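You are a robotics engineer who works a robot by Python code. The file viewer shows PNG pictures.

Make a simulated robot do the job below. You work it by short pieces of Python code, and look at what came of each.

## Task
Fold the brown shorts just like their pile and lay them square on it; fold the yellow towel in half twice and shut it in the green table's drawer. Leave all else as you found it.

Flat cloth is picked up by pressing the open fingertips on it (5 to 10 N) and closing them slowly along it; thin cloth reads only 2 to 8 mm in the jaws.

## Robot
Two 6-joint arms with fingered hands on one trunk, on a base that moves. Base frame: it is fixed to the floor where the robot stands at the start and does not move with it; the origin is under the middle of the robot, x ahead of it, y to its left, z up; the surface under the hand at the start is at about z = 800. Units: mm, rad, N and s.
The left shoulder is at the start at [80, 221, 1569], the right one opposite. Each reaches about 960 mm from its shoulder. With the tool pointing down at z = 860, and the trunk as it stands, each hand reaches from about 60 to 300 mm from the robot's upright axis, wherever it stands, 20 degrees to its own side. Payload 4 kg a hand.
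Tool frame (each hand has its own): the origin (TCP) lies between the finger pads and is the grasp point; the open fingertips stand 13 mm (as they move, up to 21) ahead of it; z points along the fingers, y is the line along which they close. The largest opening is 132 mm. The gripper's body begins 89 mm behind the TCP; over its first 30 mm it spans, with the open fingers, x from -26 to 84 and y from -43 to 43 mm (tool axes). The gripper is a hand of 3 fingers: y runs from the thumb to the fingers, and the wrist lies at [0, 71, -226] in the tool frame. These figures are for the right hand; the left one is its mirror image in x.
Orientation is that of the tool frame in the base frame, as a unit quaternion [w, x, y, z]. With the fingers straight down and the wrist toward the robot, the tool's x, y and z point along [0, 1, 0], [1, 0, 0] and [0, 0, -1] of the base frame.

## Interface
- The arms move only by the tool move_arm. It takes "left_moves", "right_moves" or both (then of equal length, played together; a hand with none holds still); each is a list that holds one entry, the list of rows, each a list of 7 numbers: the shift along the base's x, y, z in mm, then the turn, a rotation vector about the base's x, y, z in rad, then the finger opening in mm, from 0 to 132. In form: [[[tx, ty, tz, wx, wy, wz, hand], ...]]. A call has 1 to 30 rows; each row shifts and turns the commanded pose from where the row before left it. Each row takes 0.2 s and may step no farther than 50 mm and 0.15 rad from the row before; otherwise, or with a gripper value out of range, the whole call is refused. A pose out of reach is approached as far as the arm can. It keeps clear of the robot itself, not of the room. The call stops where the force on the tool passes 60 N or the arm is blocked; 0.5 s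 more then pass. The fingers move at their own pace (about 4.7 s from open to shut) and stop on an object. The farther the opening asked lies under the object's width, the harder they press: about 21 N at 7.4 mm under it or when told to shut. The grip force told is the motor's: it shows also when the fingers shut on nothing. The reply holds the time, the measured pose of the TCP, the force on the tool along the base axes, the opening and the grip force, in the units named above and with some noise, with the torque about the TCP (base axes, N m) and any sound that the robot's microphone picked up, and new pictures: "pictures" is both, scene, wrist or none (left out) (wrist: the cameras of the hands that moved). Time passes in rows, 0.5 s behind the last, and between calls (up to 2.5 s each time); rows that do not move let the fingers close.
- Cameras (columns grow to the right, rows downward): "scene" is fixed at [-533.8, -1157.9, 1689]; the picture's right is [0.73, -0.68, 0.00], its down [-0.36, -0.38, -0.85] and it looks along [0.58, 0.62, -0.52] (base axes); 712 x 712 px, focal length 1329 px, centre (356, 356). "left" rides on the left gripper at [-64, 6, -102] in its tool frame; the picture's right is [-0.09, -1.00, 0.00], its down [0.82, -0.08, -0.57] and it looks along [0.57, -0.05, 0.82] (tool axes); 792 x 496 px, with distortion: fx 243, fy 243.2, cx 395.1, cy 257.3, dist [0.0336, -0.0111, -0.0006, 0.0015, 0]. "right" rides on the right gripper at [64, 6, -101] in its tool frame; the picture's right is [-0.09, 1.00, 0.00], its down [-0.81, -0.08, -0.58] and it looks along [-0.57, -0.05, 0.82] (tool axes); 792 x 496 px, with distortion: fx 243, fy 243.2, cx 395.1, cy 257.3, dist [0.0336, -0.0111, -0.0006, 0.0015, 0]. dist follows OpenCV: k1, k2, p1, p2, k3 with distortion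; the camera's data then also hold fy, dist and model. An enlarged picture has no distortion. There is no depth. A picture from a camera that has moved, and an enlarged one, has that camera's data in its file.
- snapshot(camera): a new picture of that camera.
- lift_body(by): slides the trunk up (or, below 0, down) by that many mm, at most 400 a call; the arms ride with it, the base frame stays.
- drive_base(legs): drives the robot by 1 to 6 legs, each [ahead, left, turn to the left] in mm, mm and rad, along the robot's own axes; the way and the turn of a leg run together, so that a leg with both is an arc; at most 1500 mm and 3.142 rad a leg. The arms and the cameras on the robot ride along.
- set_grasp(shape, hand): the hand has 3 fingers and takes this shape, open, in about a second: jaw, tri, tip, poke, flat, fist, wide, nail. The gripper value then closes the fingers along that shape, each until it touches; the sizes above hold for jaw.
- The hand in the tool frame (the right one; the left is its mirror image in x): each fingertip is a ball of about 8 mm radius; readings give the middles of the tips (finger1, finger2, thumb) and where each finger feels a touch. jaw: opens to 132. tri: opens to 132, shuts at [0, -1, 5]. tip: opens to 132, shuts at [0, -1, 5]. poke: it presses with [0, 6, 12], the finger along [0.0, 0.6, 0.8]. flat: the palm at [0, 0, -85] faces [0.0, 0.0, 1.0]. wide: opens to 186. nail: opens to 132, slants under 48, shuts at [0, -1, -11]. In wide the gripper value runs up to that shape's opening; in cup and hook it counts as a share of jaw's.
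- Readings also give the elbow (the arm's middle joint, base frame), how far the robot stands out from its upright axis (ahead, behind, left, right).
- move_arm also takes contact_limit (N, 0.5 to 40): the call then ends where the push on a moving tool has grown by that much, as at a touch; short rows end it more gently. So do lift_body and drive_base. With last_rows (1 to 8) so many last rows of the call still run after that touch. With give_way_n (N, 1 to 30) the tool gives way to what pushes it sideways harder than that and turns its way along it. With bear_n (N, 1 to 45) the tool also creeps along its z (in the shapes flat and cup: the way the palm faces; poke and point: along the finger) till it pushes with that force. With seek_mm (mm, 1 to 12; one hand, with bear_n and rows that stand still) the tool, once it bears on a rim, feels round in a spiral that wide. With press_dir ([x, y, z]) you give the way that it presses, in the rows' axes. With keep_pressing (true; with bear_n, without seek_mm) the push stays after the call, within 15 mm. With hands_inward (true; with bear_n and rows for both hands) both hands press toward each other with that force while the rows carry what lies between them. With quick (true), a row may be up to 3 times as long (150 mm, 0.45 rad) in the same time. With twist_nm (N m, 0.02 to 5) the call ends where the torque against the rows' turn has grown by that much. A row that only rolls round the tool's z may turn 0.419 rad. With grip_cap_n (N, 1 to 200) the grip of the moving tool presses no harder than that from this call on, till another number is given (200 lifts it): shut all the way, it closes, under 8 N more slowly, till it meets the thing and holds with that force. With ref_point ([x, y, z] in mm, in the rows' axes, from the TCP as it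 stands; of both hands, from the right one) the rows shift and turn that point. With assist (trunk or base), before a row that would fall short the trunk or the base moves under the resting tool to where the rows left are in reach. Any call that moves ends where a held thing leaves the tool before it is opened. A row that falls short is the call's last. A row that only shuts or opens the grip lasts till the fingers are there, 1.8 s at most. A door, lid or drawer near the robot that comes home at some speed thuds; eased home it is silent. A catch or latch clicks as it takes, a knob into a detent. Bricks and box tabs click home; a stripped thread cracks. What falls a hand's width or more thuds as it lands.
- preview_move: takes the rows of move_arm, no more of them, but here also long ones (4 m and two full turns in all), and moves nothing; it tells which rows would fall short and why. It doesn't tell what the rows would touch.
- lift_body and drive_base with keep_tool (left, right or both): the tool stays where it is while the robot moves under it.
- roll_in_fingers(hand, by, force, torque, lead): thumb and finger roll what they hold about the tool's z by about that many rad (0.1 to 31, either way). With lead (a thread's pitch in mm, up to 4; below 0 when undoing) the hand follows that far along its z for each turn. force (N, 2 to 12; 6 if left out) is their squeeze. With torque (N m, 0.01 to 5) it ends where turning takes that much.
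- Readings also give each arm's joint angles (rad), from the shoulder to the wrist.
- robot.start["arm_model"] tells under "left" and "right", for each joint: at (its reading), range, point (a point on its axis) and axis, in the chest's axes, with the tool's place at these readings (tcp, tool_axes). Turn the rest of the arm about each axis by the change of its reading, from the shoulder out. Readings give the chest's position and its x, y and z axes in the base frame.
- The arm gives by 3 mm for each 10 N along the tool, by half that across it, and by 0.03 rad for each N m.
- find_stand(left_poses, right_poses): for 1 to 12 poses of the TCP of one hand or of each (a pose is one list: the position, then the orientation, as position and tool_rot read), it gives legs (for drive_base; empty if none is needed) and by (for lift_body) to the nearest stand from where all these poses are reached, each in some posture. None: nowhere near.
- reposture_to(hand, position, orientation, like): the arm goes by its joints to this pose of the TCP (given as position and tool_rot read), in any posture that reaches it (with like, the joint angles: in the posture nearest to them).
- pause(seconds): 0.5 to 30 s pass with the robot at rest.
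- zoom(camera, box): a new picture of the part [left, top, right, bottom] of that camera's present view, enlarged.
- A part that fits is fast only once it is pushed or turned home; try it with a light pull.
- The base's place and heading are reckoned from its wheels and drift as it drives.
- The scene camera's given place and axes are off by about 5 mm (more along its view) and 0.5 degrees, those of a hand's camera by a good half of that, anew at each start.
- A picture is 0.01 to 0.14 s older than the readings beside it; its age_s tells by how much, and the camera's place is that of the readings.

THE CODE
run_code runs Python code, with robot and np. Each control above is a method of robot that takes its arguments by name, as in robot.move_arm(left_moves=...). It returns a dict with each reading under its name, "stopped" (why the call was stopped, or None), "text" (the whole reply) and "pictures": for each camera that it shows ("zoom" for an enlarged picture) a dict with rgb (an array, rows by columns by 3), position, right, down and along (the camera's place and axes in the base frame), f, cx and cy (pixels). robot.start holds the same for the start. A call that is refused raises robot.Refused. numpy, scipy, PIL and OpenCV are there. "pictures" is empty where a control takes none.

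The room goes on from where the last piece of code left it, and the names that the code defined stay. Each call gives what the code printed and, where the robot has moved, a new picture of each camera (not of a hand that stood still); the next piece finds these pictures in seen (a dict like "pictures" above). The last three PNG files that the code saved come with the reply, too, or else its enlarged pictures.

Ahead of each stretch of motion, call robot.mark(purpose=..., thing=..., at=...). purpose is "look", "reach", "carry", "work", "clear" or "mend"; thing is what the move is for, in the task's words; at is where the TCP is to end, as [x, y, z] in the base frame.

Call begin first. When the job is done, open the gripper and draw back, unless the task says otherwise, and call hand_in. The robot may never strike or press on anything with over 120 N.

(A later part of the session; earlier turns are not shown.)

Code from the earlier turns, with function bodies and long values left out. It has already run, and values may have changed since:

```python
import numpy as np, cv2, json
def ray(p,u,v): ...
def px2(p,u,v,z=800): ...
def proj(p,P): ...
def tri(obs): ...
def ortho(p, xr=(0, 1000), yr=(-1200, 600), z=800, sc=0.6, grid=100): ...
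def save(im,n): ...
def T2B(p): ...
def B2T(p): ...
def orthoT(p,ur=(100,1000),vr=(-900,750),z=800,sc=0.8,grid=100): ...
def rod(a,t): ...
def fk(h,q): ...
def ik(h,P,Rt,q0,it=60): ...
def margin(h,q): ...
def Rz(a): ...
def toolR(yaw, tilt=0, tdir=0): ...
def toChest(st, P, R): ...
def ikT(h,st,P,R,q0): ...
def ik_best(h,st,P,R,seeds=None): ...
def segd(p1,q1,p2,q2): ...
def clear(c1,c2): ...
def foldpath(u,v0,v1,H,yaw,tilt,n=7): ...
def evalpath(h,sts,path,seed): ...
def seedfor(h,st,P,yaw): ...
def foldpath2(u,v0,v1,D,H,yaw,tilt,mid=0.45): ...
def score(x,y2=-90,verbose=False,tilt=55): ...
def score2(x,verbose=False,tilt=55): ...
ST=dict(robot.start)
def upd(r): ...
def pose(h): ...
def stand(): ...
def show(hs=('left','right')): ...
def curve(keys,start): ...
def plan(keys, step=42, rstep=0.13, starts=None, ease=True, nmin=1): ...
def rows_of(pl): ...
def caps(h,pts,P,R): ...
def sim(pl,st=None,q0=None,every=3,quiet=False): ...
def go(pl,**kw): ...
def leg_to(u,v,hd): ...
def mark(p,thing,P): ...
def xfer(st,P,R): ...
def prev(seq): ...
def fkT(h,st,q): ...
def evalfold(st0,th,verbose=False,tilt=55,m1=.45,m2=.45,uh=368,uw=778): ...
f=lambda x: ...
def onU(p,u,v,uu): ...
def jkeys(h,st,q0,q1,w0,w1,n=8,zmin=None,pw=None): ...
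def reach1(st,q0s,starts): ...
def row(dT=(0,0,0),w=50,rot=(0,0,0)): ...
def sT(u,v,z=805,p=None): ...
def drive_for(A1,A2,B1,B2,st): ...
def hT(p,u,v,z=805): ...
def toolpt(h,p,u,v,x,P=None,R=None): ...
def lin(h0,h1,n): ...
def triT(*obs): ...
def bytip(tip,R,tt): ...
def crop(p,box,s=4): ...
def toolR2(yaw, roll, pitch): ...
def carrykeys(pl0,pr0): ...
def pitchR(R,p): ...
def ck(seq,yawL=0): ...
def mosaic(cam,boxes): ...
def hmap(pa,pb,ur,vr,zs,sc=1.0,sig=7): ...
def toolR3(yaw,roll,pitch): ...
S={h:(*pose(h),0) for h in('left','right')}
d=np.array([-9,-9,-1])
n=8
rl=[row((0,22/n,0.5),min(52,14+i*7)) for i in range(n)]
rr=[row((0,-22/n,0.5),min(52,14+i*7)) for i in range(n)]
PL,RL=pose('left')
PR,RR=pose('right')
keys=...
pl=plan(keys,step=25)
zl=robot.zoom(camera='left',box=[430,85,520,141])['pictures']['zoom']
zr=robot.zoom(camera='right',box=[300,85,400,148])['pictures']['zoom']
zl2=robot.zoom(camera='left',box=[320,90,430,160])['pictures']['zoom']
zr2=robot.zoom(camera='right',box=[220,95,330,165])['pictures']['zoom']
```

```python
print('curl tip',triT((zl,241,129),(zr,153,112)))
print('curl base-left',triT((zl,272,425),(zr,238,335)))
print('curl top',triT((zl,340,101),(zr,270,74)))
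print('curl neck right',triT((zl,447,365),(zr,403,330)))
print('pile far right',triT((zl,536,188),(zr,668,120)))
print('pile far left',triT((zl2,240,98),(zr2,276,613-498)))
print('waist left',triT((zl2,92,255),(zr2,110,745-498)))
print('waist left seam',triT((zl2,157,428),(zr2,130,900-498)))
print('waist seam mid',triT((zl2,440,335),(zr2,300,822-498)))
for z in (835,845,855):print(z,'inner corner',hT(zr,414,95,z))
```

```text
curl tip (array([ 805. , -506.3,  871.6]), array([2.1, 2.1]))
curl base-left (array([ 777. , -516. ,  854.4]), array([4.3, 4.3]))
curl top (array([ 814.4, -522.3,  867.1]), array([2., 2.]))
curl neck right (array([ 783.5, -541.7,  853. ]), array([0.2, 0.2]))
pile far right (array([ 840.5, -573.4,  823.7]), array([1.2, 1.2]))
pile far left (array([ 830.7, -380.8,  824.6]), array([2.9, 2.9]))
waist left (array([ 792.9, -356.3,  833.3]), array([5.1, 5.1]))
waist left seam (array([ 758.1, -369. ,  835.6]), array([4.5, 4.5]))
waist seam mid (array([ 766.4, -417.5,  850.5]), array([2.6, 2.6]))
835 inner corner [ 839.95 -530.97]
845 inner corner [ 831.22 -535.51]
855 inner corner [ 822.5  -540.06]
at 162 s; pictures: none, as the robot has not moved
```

```python
tt=np.array([0.6,-34.8,4.6])
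for yaw,roll,pit in [(-85,-4,25),(-85,-4,32),(-90,-4,36),(-95,-4,30)]:
    R=toolR3(yaw,roll,pit)
    P1=np.array([799,-478,872.])-R@tt;P2=np.array([806,-570,856.])-R@tt
    PR,RR=pose('right')
    pl=plan({'right':[(P1+[-40,-15,60],R,51),(P1,R,51),(P1+[0,0,-16],R,51),(P2,R,51)]},step=30)
    print(yaw,roll,pit,R[:,1].round(2),R[:,2].round(2),[(P1+R@np.array(t)).round() for t in ST['right_fingertips']]);q=sim(pl,quiet=True);print(q['right'].round(2))
```

```text
-85 -4 25 [ 0.05 -1.    0.08] [ 0.43 -0.05 -0.9 ] [array([ 813., -545.,  882.]), array([ 791., -548.,  872.]), array([ 799., -478.,  872.])]
rows 14 err 0.000 margin 0.05 clear 32 maxdq 0.17
[ 0.11  0.75  0.    0.45  0.78 -1.26  0.69]
-85 -4 32 [ 0.04 -1.    0.08] [ 0.53 -0.04 -0.84] [array([ 812., -545.,  883.]), array([ 792., -548.,  871.]), array([ 799., -478.,  872.])]
rows 14 err 0.000 margin 0.05 clear 30 maxdq 0.16
[ 0.13  0.63  0.    0.64  0.84 -1.25  0.62]
-90 -4 36 [-0.03 -1.    0.03] [ 0.59 -0.04 -0.81] [array([ 806., -546.,  880.]), array([ 787., -547.,  866.]), array([ 799., -478.,  872.])]
rows 14 err 0.000 margin 0.05 clear 31 maxdq 0.15
[ 0.15  0.56  0.    0.71  0.93 -1.21  0.62]
-95 -4 30 [-0.1  -0.99 -0.01] [ 0.49 -0.04 -0.87] [array([ 802., -547.,  877.]), array([ 781., -546.,  865.]), array([ 799., -478.,  872.])]
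rows 14 err 0.000 margin 0.05 clear 29 maxdq 0.15
[ 0.14  0.61  0.    0.67  0.9  -1.21  0.77]
at 162 s; pictures: none, as the robot has not moved
```

```python
Rs=toolR3(-85,-3,28)
P1=np.array([799,-478,872.])-Rs@tt
PL,RL=pose('left')
keys={'right':[(P1+[-45,-25,65],Rs,51),(P1,Rs,51)],'left':[(PL+[-8,30,-5],RL,51),(PL+[-12,45,-10],RL,51)]}
pl=plan(keys,step=28);sim(pl,quiet=True)
mark('mend','brown shorts',P1)
r=go(pl);show()
zl=robot.zoom(camera='left',box=[340,60,620,236])['pictures']['zoom'];save(zl['rgb'],'a.png')
```

```text
rows 11 err 0.000 margin 0.05 clear 71 maxdq 0.15
t 164.9 stopped None stand [ 146.  -210.2  -15.5 1475.2]
left P [ 587.6 -373.7  994.8] y [ 0.07  1.   -0.03] z [ 0.69 -0.07 -0.72] w 51.0 g 0.1 F [-2.6  2.2  1.9] q [-0.78 -0.19  0.    2.03 -0.1  -0.83  2.3 ] 
   tips [[-12.2, 33.5, 4.3], [11.4, 33.8, 5.2], [0.5, -34.5, 4.0]]
right P [ 798.8 -511.8  877.5] y [ 0.06 -1.    0.06] z [ 0.47 -0.03 -0.88] w 51.5 g 0.1 F [-0.3 -0.8  0.3] q [-0.03  0.5   0.    0.94  0.78 -1.3   0.92] 
   tips [[12.1, 33.3, 5.1], [-12.0, 34.3, 4.7], [0.6, -34.8, 4.6]]
at 165 s; pictures: scene, right, left, a.png
```

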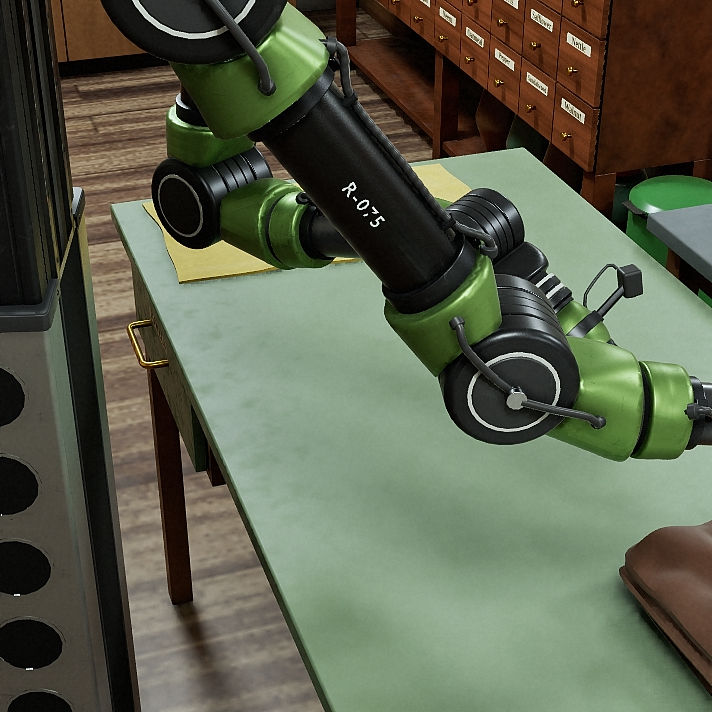

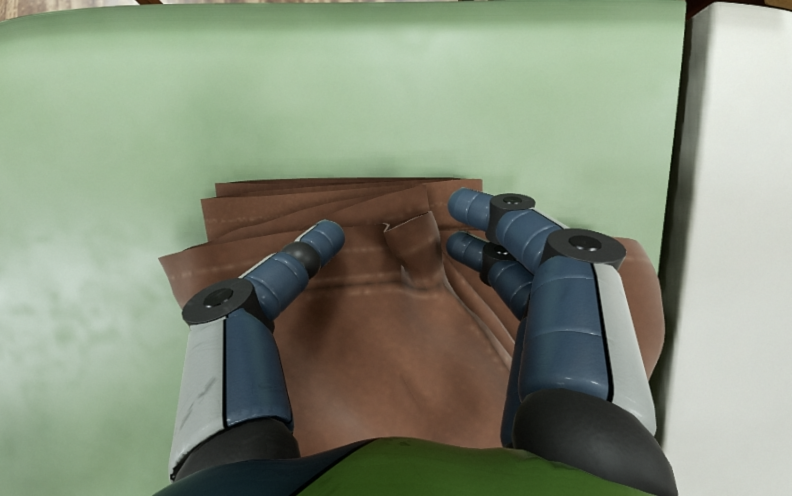

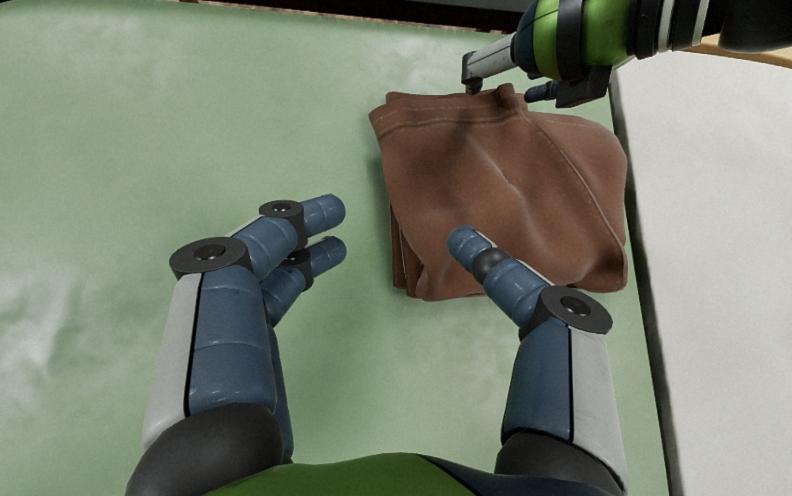

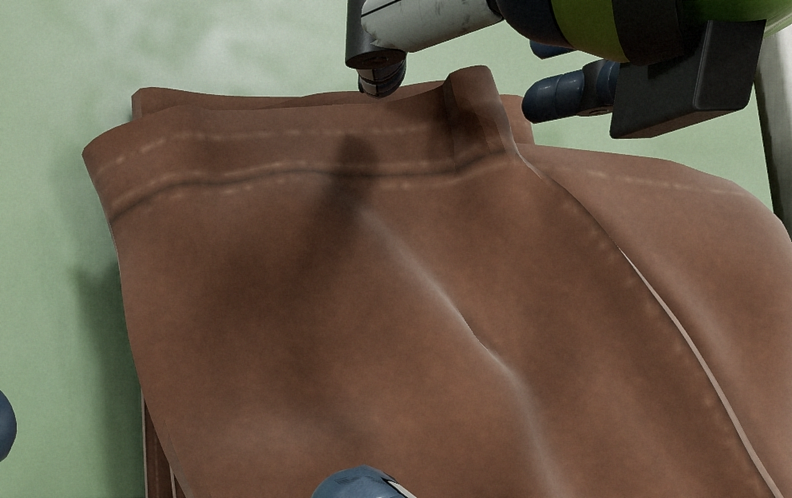

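```python
zr=robot.zoom(camera='right',box=[310,165,510,305])['pictures']['zoom'];save(zr['rgb'],'a.png')
save(orthoT(seen['right'],(720,880),(-620,-340),843,3.2,20),'b.png')
z=robot.zoom(camera='scene',box=[590,500,712,712])['pictures']['zoom'];save(z['rgb'],'c.png')
```

```text
at 165 s; pictures: a.png, b.png, c.png
```

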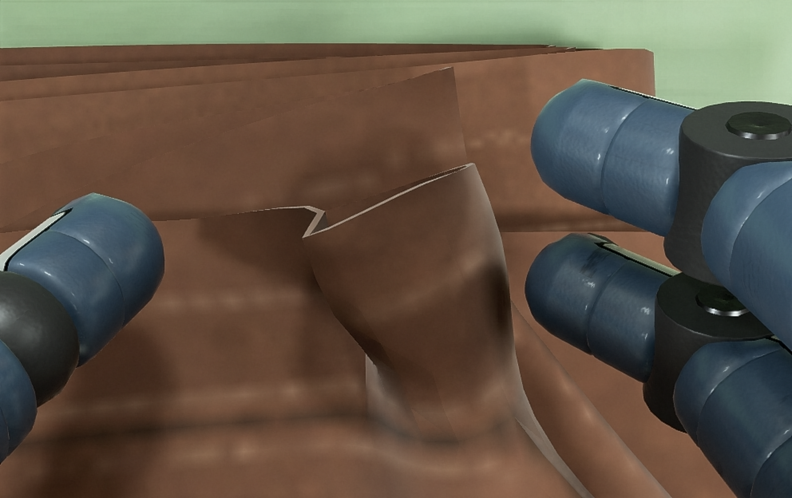

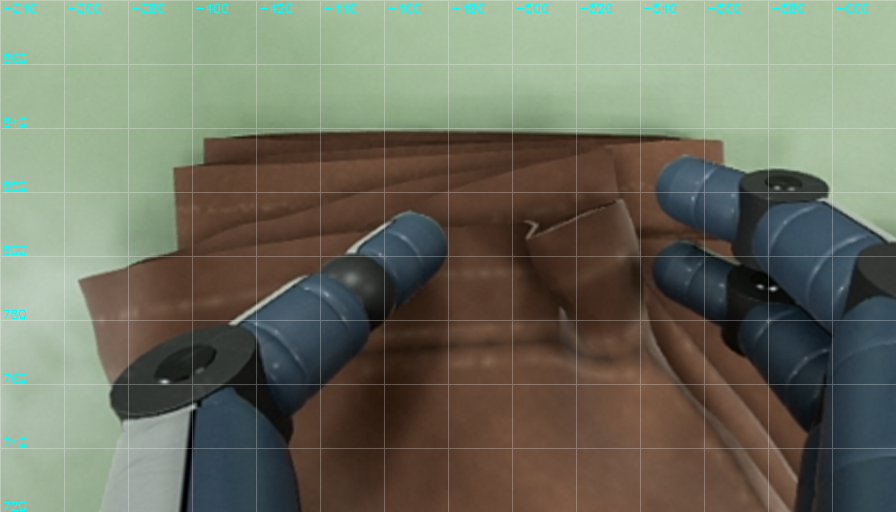

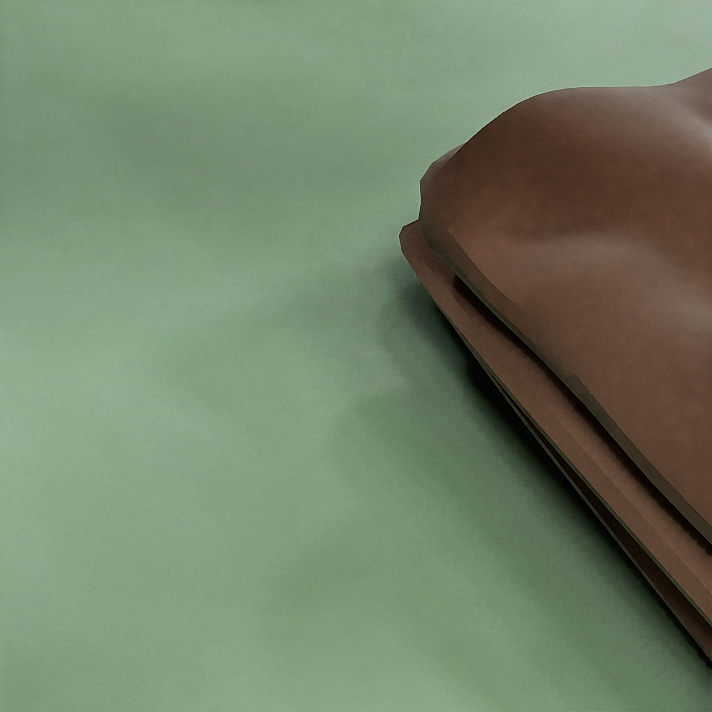

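```python
mark('mend','brown shorts',pose('right')[0]+[2,4,-20])
rows=[row((1,2,-4),51),row((1,2,-4),51)]+[row((0,0,-1.5),51)]*16
r=upd(robot.move_arm(right_moves=[rows],contact_limit=3));show(('right',))
P,R=pose('right');print([(P+R@np.array(t)).round(1) for t in ST['right_fingertips']]);print(r['text'][:700])
```

```text
t 168.5 stopped stopped in row 16 (right hand): the force on the tool changed by as much as was asked; the commanded pose now lies on the row's line, as far along as the tool got stand [ 146.  -210.2  -15.5 1475.2]
right P [ 801.6 -507.8  854.2] y [ 0.06 -1.    0.06] z [ 0.47 -0.03 -0.88] w 51.7 g 0.1 F [-0.6 -0.6  1.6] q [-0.04  0.53  0.    0.81  0.81 -1.23  0.85] 
   tips [[12.1, 33.3, 5.1], [-12.0, 34.3, 4.7], [0.6, -34.8, 4.6]]
[array([ 816.6, -540.2,  857.4]), array([ 795.3, -543.1,  846.5]), array([ 802.3, -473.2,  848.3])]
t: 168.5
left_position: [381.8, -582.6, 994.6]
left_tool_rot: [0.36, 0.22, 0.901, -0.106]
left_ft_force: [-1.6, 2.8, 1.5]
left_ft_torque: [-0.23, -0.1, -0.04]
left_width: 51.0
left_grip_force: 0.0
left_shape: jaw
left_fingertips: [[-12.2, 33.5, 4.3], [11.4, 33.8, 5.2], [0.5, -34.5, 4.0]]
left_joint angles: [-0.775, -0.19, 0.0, 2.032, -0.101, -0.831, 2.297]
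left_elbow: [245.0, -102.0, 1100.0]
right_position: [521.6, -792.7, 854.2]
right_tool_rot: [0.073, 0.955, -0.169, 0.234]
right_ft_force: [-0.8, -0.3, 1.6]
right_ft_torque: [0.14, -0.1, 0.06]
right_width: 51.7
right_grip_force: 0.1
right_shape: jaw
right_fingertips: [[12.1, 33.3, 5.1], [-12.0, 34.3, 4.7], [0.6, -34.8, 4.6]]
right_joint angl
at 168 s; pictures: scene, right
```

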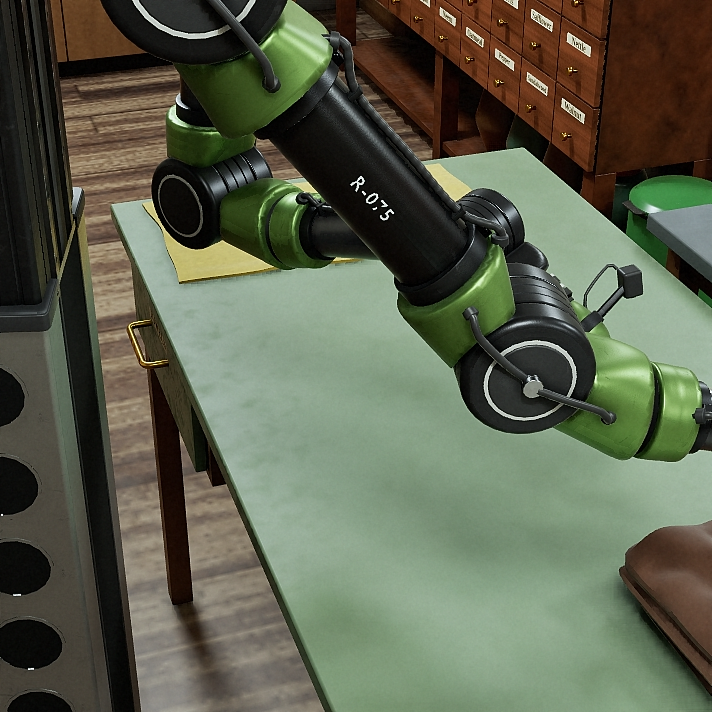

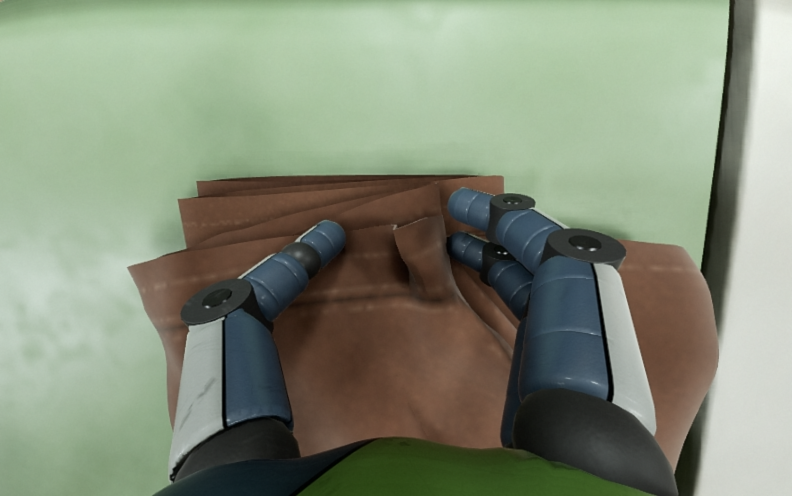

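```python
mark('mend','brown shorts',pose('right')[0]+[3,-40,4])
rows=[row((0.3,-4,0),51),row((0.3,-5,0),51),row((0.3,-5,0.5),51)]+[row((0.4,-6.5,1),51)]*4
r=upd(robot.move_arm(right_moves=[rows]));show(('right',))
zl=robot.zoom(camera='left',box=[340,60,620,236])['pictures']['zoom'];save(zl['rgb'],'a.png')
zr=robot.zoom(camera='right',box=[240,150,520,326])['pictures']['zoom'];save(zr['rgb'],'b.png')
```

```text
t 170.4 stopped None stand [ 146.  -210.2  -15.5 1475.2]
right P [ 803.6 -547.5  858. ] y [ 0.06 -1.    0.06] z [ 0.47 -0.03 -0.88] w 50.1 g 0.0 F [-1.1 -0.3  0.3] q [ 0.03  0.58  0.    0.73  0.81 -1.26  0.78] 
   tips [[12.1, 33.3, 5.1], [-12.0, 33.0, 5.0], [0.4, -33.8, 3.9]]
at 170 s; pictures: scene, right, a.png, b.png
```

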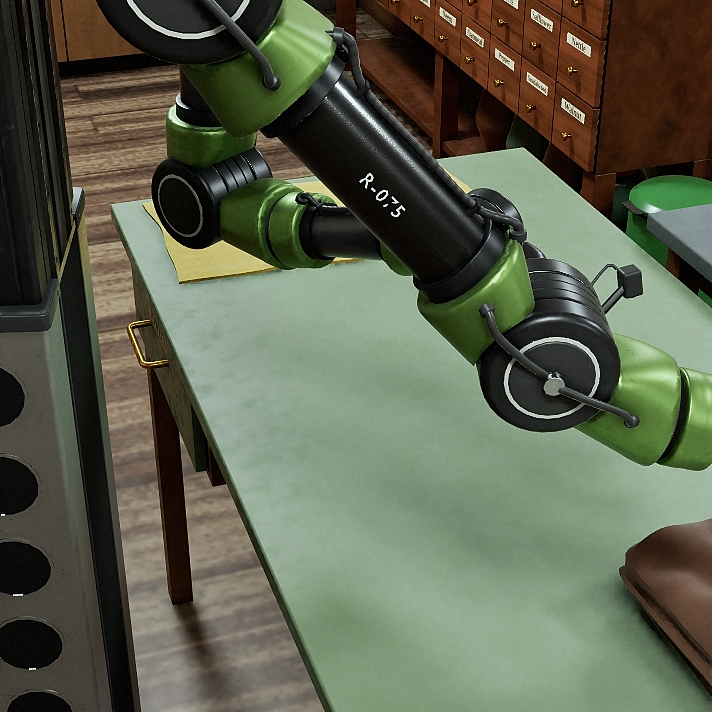

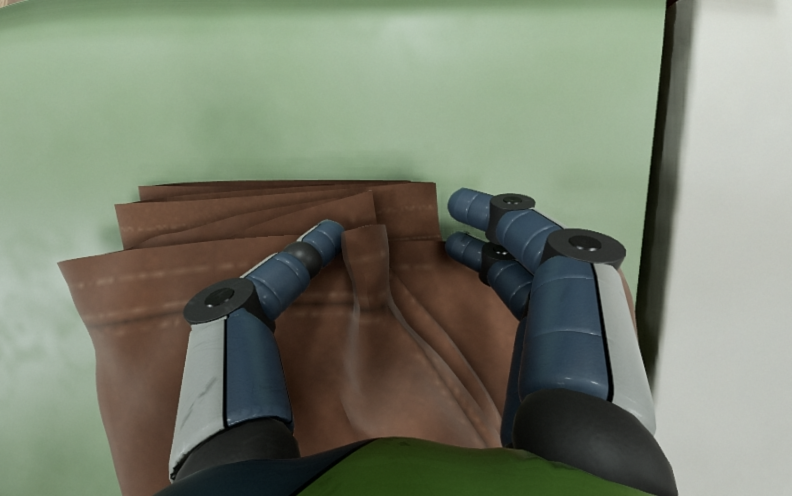

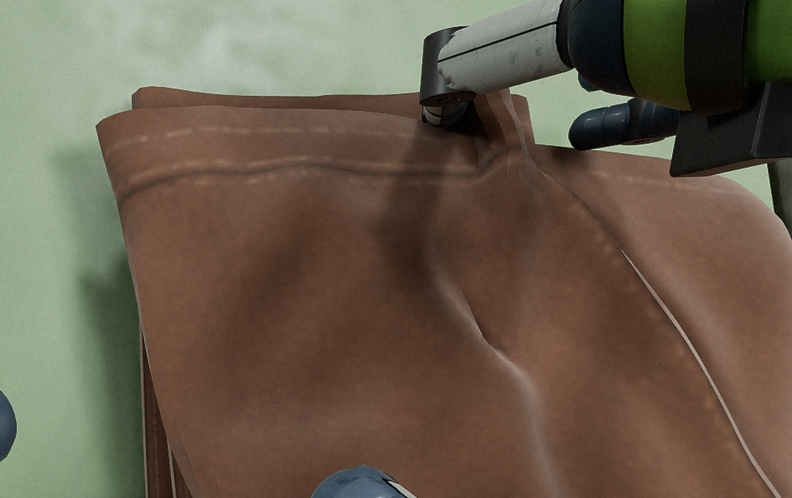

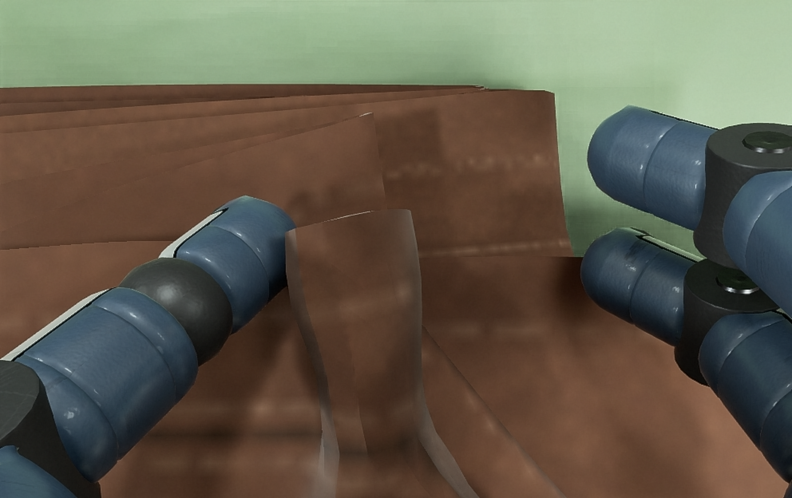

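```python
mark('mend','brown shorts',pose('right')[0]+[2,-40,3])
rows=[row((0.3,-6,0.8),51)]*4+[row((0.2,-6,0),51)]*3
r=upd(robot.move_arm(right_moves=[rows]));show(('right',))
zl=robot.zoom(camera='left',box=[340,60,620,236])['pictures']['zoom'];save(zl['rgb'],'a.png')
zr=robot.zoom(camera='right',box=[200,150,480,326])['pictures']['zoom'];save(zr['rgb'],'b.png')
```

```text
t 172.3 stopped None stand [ 146.  -210.2  -15.5 1475.2]
right P [ 805.9 -590.3  861.1] y [ 0.06 -1.    0.06] z [ 0.48 -0.02 -0.88] w 50.7 g 0.1 F [-0.5 -0.3  0.4] q [ 0.1   0.67  0.    0.6   0.82 -1.27  0.69] 
   tips [[12.1, 33.3, 5.1], [-12.0, 33.0, 5.0], [-0.4, -34.8, 5.6]]
at 172 s; pictures: scene, right, a.png, b.png
```

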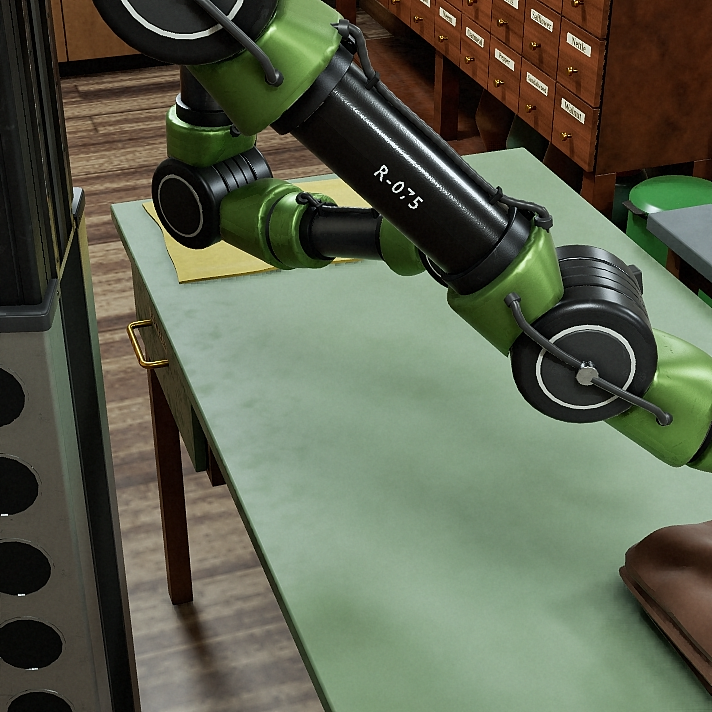

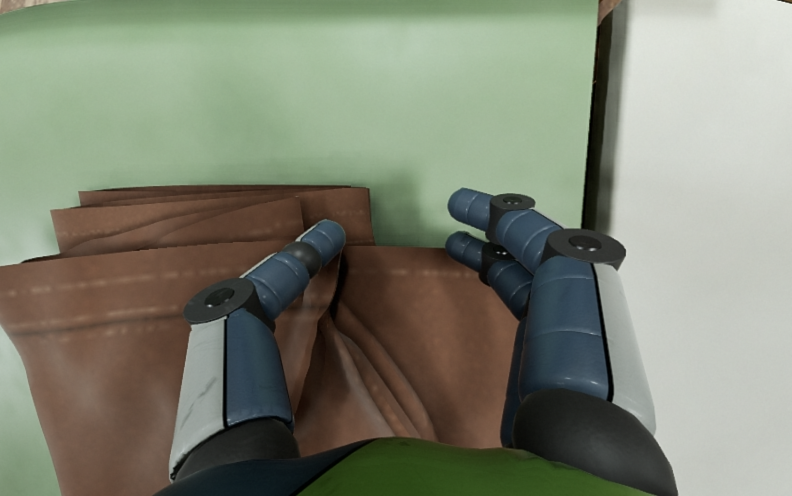

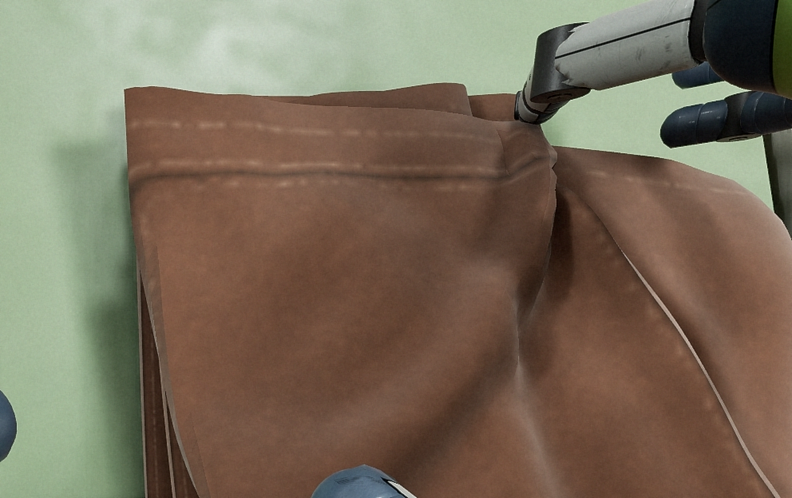

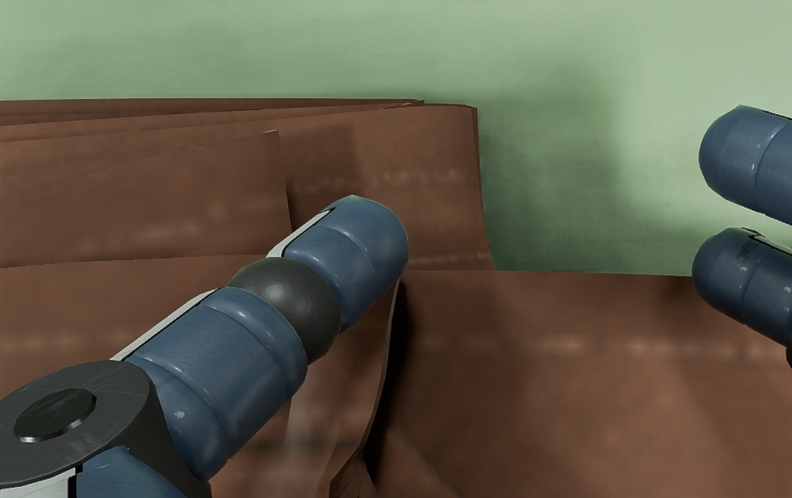

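```python
mark('clear','brown shorts',pose('right')[0]+[-8,-14,45])
rows=[row((0,-5,1),51),row((0,-5,4),51),row((-2,-3,12),51),row((-4,-1,18),51),row((-2,0,10),51)]
r=upd(robot.move_arm(right_moves=[rows]));show(('right',))
zl=robot.zoom(camera='left',box=[340,70,660,320])['pictures']['zoom'];save(zl['rgb'],'a.png')
zr=robot.zoom(camera='right',box=[200,160,480,400])['pictures']['zoom'];save(zr['rgb'],'b.png')
```

```text
t 173.7 stopped None stand [ 146.  -210.2  -15.5 1475.2]
right P [ 796.5 -604.3  906.7] y [ 0.06 -1.    0.06] z [ 0.47 -0.03 -0.88] w 50.6 g 0.2 F [-0.9 -0.9 -0.3] q [ 0.12  0.58  0.    0.9   0.78 -1.44  0.83] 
   tips [[12.1, 33.3, 5.1], [-12.0, 33.0, 5.0], [-0.4, -34.8, 5.6]]
at 174 s; pictures: scene, right, a.png, b.png
```

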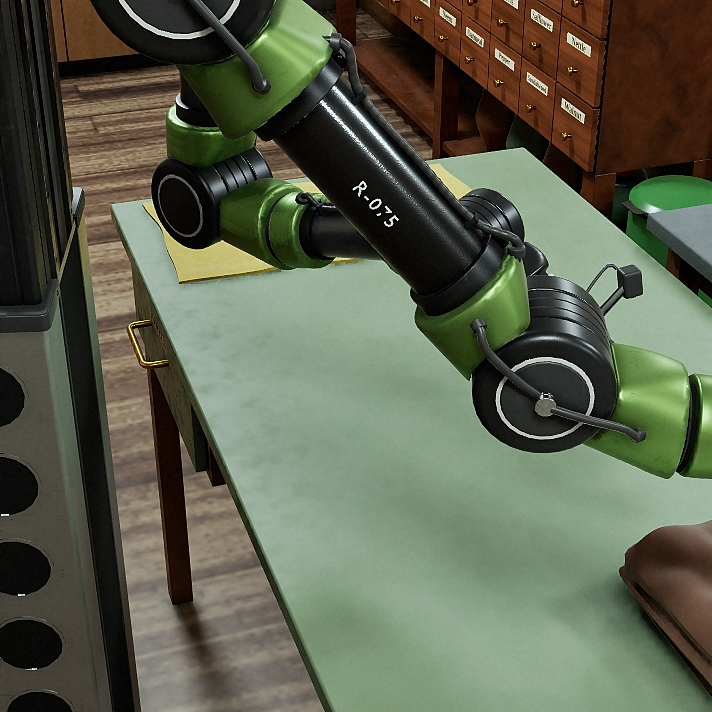

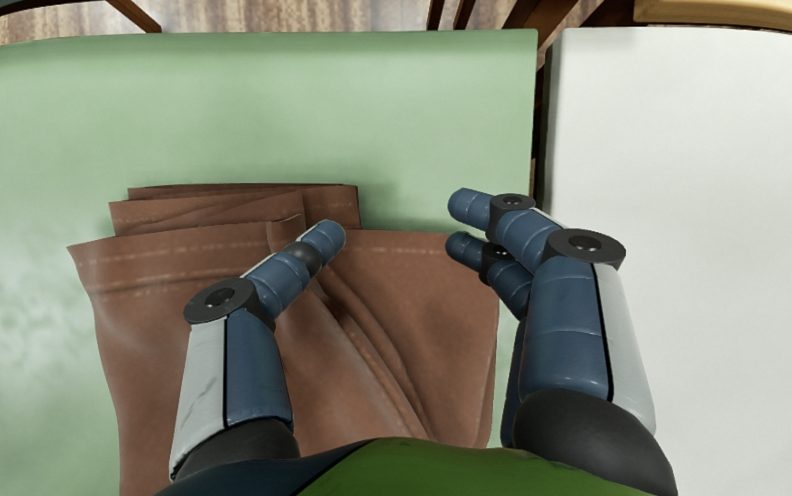

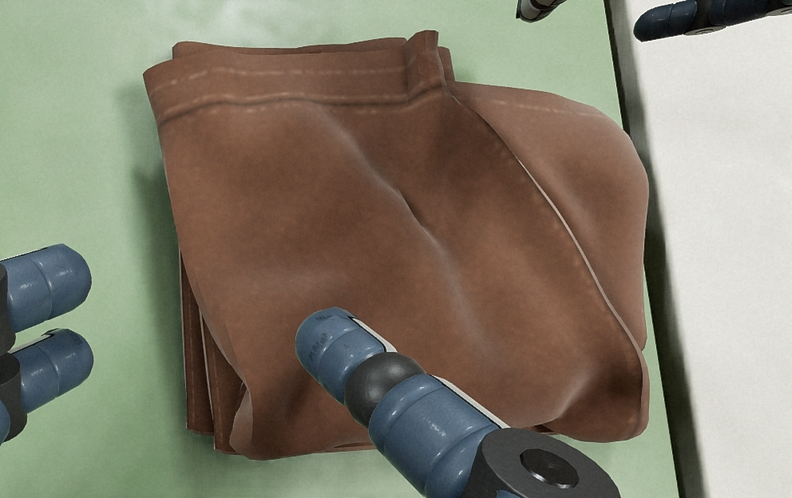

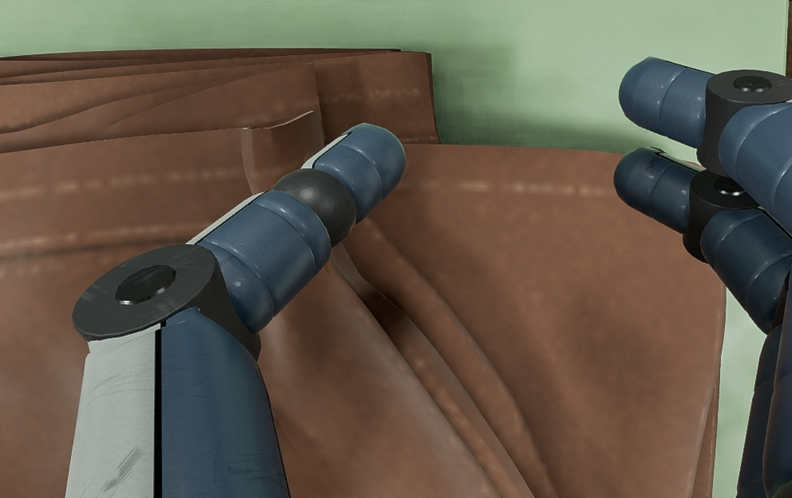

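```python
z1=robot.zoom(camera='left',box=[380,225,500,315])['pictures']['zoom'];save(z1['rgb'],'a.png')
z2=robot.zoom(camera='left',box=[530,200,660,310])['pictures']['zoom'];save(z2['rgb'],'b.png')
sl=robot.snapshot(camera='left')['pictures']['left']
save(np.hstack([orthoT(sl,(520,900),(-740,-330),z,1.6,50) for z in (828,848)]),'c.png')
```

```text
at 174 s; pictures: a.png, b.png, c.png
```

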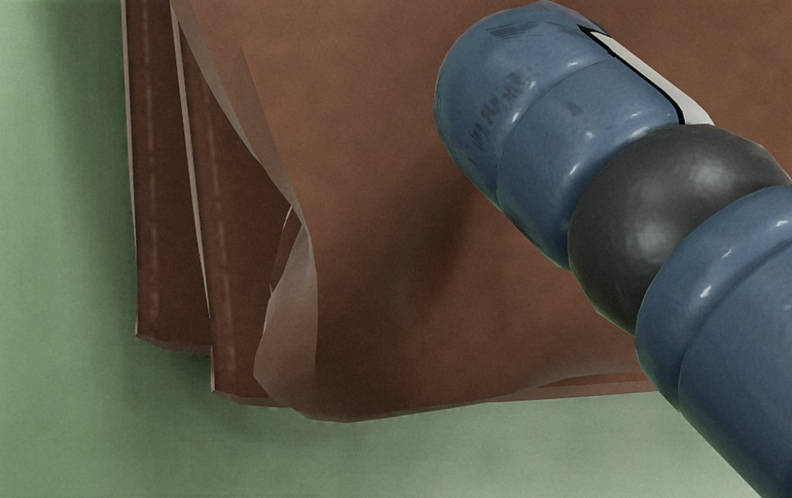

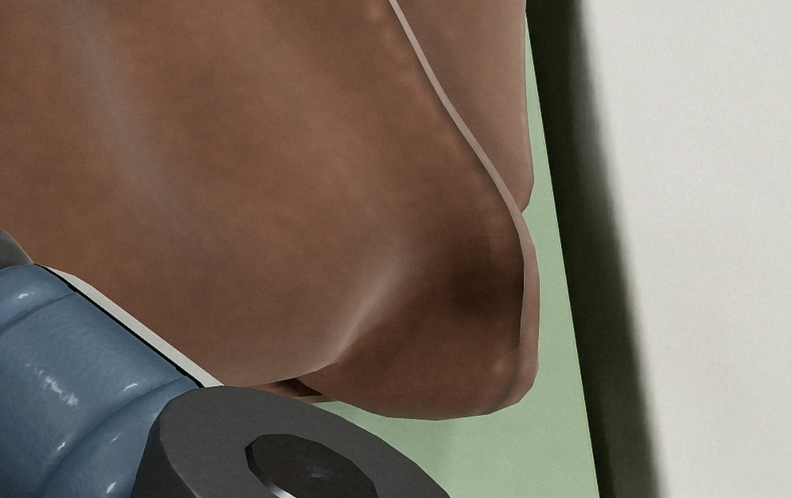

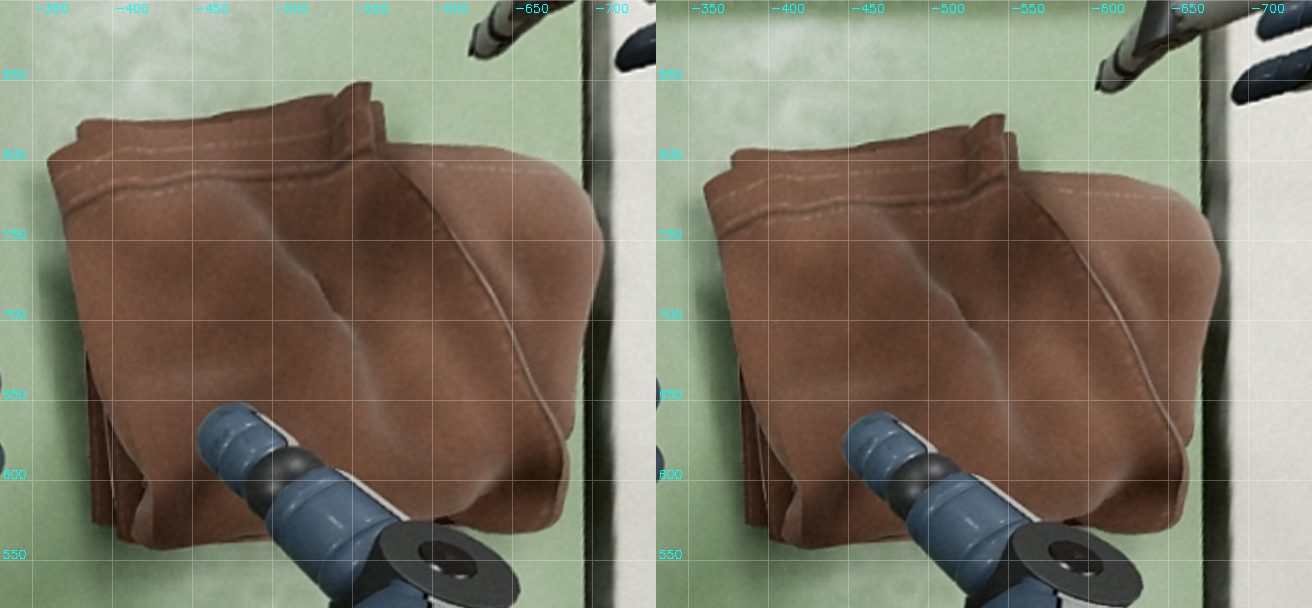

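```python
ttL=np.array([0.5,-34.5,4.0])
RsL=toolR3(92,-2,34);RsR=toolR3(-87,-2,32)
PLs=np.array([588,-468,885.])-RsL@ttL;PRs=np.array([596,-580,885.])-RsR@tt
PL,RL=pose('left');PR,RR=pose('right')
keys={'left':[(PL+[0,-25,-30],RsL,51),(PLs+[0,0,25],RsL,51),(PLs,RsL,51)],'right':[((PR+PRs)/2+[0,0,28],RsR,51),(PRs+[18,0,25],RsR,51),(PRs,RsR,51)]}
pl=plan(keys,step=28);q=sim(pl,every=3)
mark('mend','brown shorts',PRs)
r=go(pl);show()
for h in('left','right'):
    P,R=pose(h);print([(P+R@np.array(t)).round(1) for t in ST[h+'_fingertips']])
```

```text
0  l [ 588. -374.  995.] q[-0.79 -0.18  2.02 -0.11 -0.83  2.31] e0.000 el1099 wr1155 r [ 797. -604.  907.] q[ 0.13  0.58  0.88  0.78 -1.44  0.81] e0.000 el1184 wr1110 cl 122
3  l [ 588. -389.  977.] q[-0.8  -0.08  1.93 -0.14 -0.95  2.44] e0.000 el1098 wr1157 r [ 730. -608.  923.] q[ 0.2   0.35  1.28  0.82 -1.58  0.87] e0.000 el1137 wr1120 cl 118
6  l [ 586. -419.  940.] q[-0.84  0.02  1.75 -0.19 -0.93  2.55] e0.000 el1101 wr1130 r [ 648. -613.  923.] q[ 0.31  0.15  1.55  0.85 -1.68  0.85] e0.000 el1110 wr1116 cl 97
9  l [ 584. -434.  890.] q[-0.86  0.05  1.56 -0.23 -0.79  2.62] e0.000 el1103 wr1080 r [ 594. -615.  890.] q[ 0.39  0.03  1.59  0.84 -1.69  0.74] e0.000 el1102 wr1083 cl 73
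rows 9 err 0.000 margin 0.29 clear 73 maxdq 0.17
t 176.0 stopped None stand [ 146.1 -210.2  -15.5 1475.2]
left P [ 583.9 -434.3  889.7] y [-0.06  1.    0.04] z [ 0.56  0.06 -0.83] w 51.0 g 0.2 F [-1.8  2.1  1.1] q [-0.85  0.04  0.    1.58 -0.23 -0.79  2.61] 
   tips [[-12.2, 33.5, 4.3], [11.4, 33.8, 5.2], [0.5, -34.5, 4.0]]
right P [ 594.7 -614.8  889.4] y [ 0.03 -1.    0.03] z [ 0.53 -0.01 -0.85] w 50.2 g 0.0 F [-0.3 -1.1  0.3] q [ 0.37  0.03  0.    1.6   0.84 -1.69  0.75] 
   tips [[12.7, 32.4, 4.6], [-12.0, 33.0, 5.0], [-0.4, -34.8, 5.6]]
[array([ 594.5, -400.3,  894.3]), array([ 575.5, -400.5,  880.3]), array([ 587.7, -468.4,  884.8])]
[array([ 609. , -646.6,  893.1]), array([ 588.3, -648.3,  879.8]), array([ 596.1, -580. ,  883.4])]
at 176 s; pictures: scene, right, left
```

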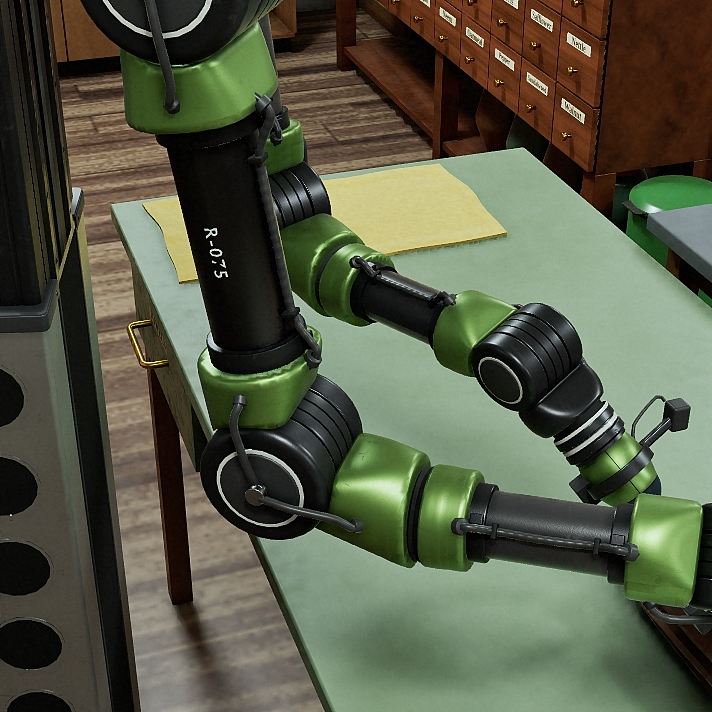

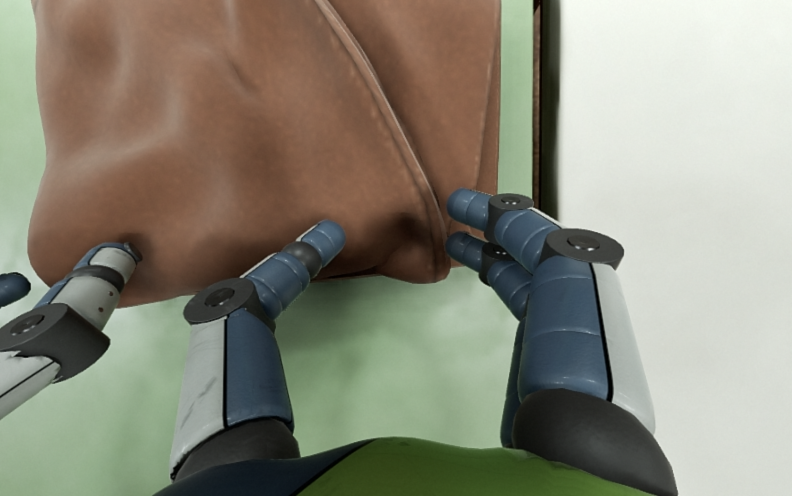

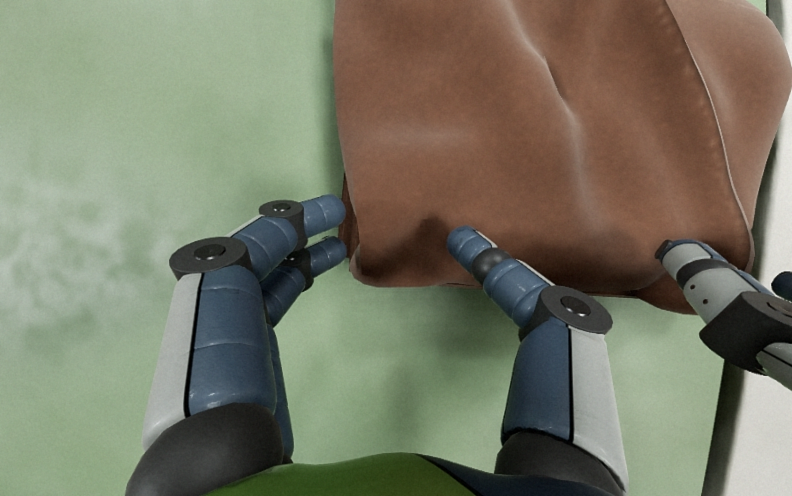

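```python
def rayT(p,u,v):
    o,d=ray(p,u,v) if isinstance(ray(p,u,v),tuple) else (np.array(p['position']),ray(p,u,v))
    return B2T(o),B2T(d)
for px in [(560,92),(425,175),(680,84)]:
    o,d=rayT(z,*px) if isinstance(z,dict) else (None,None)
    if o is not None:
        for v in(-425,-440,-460):print(px,v,(o+d*(v-12-o[1])/d[1]+[11,12,0]).round())
print('right end',triT((seen['left'],750,250),(seen['right'],447,250)),triT((sl,622,257),(seen['right'],443,228)))
print('left end',triT((seen['left'],356,245),(seen['right'],28,250)),triT((sl,427.5,261),(seen['left'],358,240)))
zl=robot.zoom(camera='right',box=[0,130,260,330])['pictures']['zoom'];save(zl['rgb'],'a.png')
zr=robot.zoom(camera='left',box=[560,150,792,330])['pictures']['zoom'];save(zr['rgb'],'b.png')
```

```text
(560, 92) -425 [ 596. -425.  893.]
(560, 92) -440 [ 585. -440.  907.]
(560, 92) -460 [ 571. -460.  926.]
(425, 175) -425 [ 556. -425.  873.]
(425, 175) -440 [ 546. -440.  888.]
(425, 175) -460 [ 532. -460.  907.]
(680, 84) -425 [ 636. -425.  885.]
(680, 84) -440 [ 624. -440.  899.]
(680, 84) -460 [ 609. -460.  919.]
right end (array([ 600. , -641.6,  866.5]), array([9.6, 9.6])) (array([ 604.5, -642.4,  861.6]), array([0.8, 0.8]))
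left end (array([ 591.3, -413.8,  879.4]), array([9.7, 9.7])) (array([ 588.9, -415. ,  893.6]), array([5.2, 5.2]))
at 176 s; pictures: a.png, b.png
```

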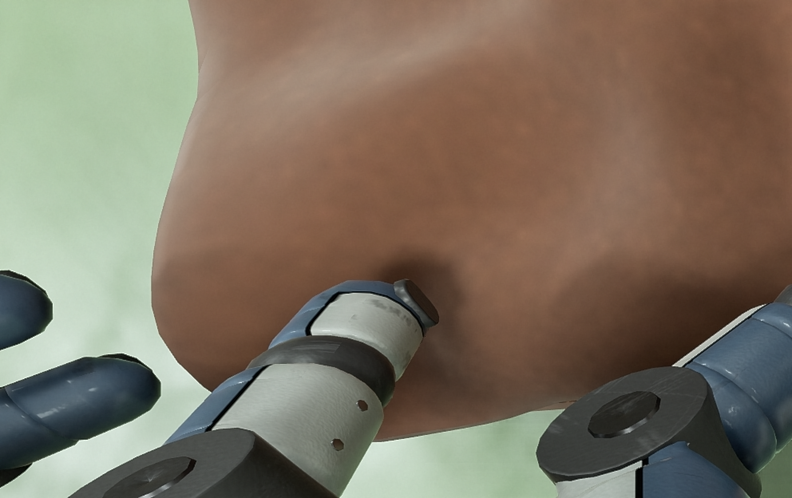

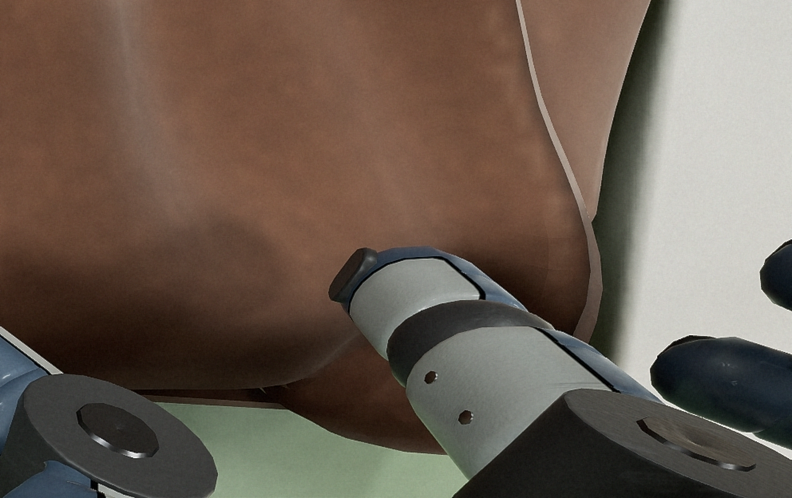

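```python
mark('mend','brown shorts',pose('left')[0]+[0,50,-32])
dz=[-5]*5+[-2.5,-2,-1.5,-1]
rl=[row((0.4,0.5,d),51) for d in dz]+[row((0,5,0),51)]*9
rr=[row((0,-0.5,d*31/32),51) for d in dz]+[row((0,-5.5,0),51)]*9
r=upd(robot.move_arm(left_moves=[rl],right_moves=[rr],contact_limit=12));show()
for h in('left','right'):
    P,R=pose(h);print([(P+R@np.array(t)).round(1) for t in ST[h+'_fingertips']])
```

```text
t 180.4 stopped None stand [ 146.  -210.2  -15.5 1475.2]
left P [ 587.4 -385.3  858.8] y [-0.06  1.    0.03] z [ 0.56  0.06 -0.83] w 52.6 g 0.0 F [-1.7 -2.2  1.9] q [-0.78 -0.07  0.    1.61 -0.17 -0.69  2.53] 
   tips [[-12.2, 33.5, 4.3], [11.4, 33.8, 5.2], [0.2, -37.2, 3.3]]
right P [ 594.  -669.   858.6] y [ 0.04 -1.    0.03] z [ 0.53 -0.01 -0.85] w 51.8 g 0.0 F [-0.4  1.2  0. ] q [ 0.47  0.13  0.    1.39  0.82 -1.69  0.6 ] 
   tips [[12.7, 32.4, 4.6], [-12.0, 33.0, 5.0], [0.2, -36.5, 4.4]]
[array([ 598. , -351.3,  863.2]), array([ 578.9, -351.6,  849.3]), array([ 591.2, -422.2,  854.7])]
[array([ 608.4, -700.8,  862.3]), array([ 587.7, -702.5,  849. ]), array([ 595.2, -632.6,  854. ])]
at 180 s; pictures: scene, right, left
```

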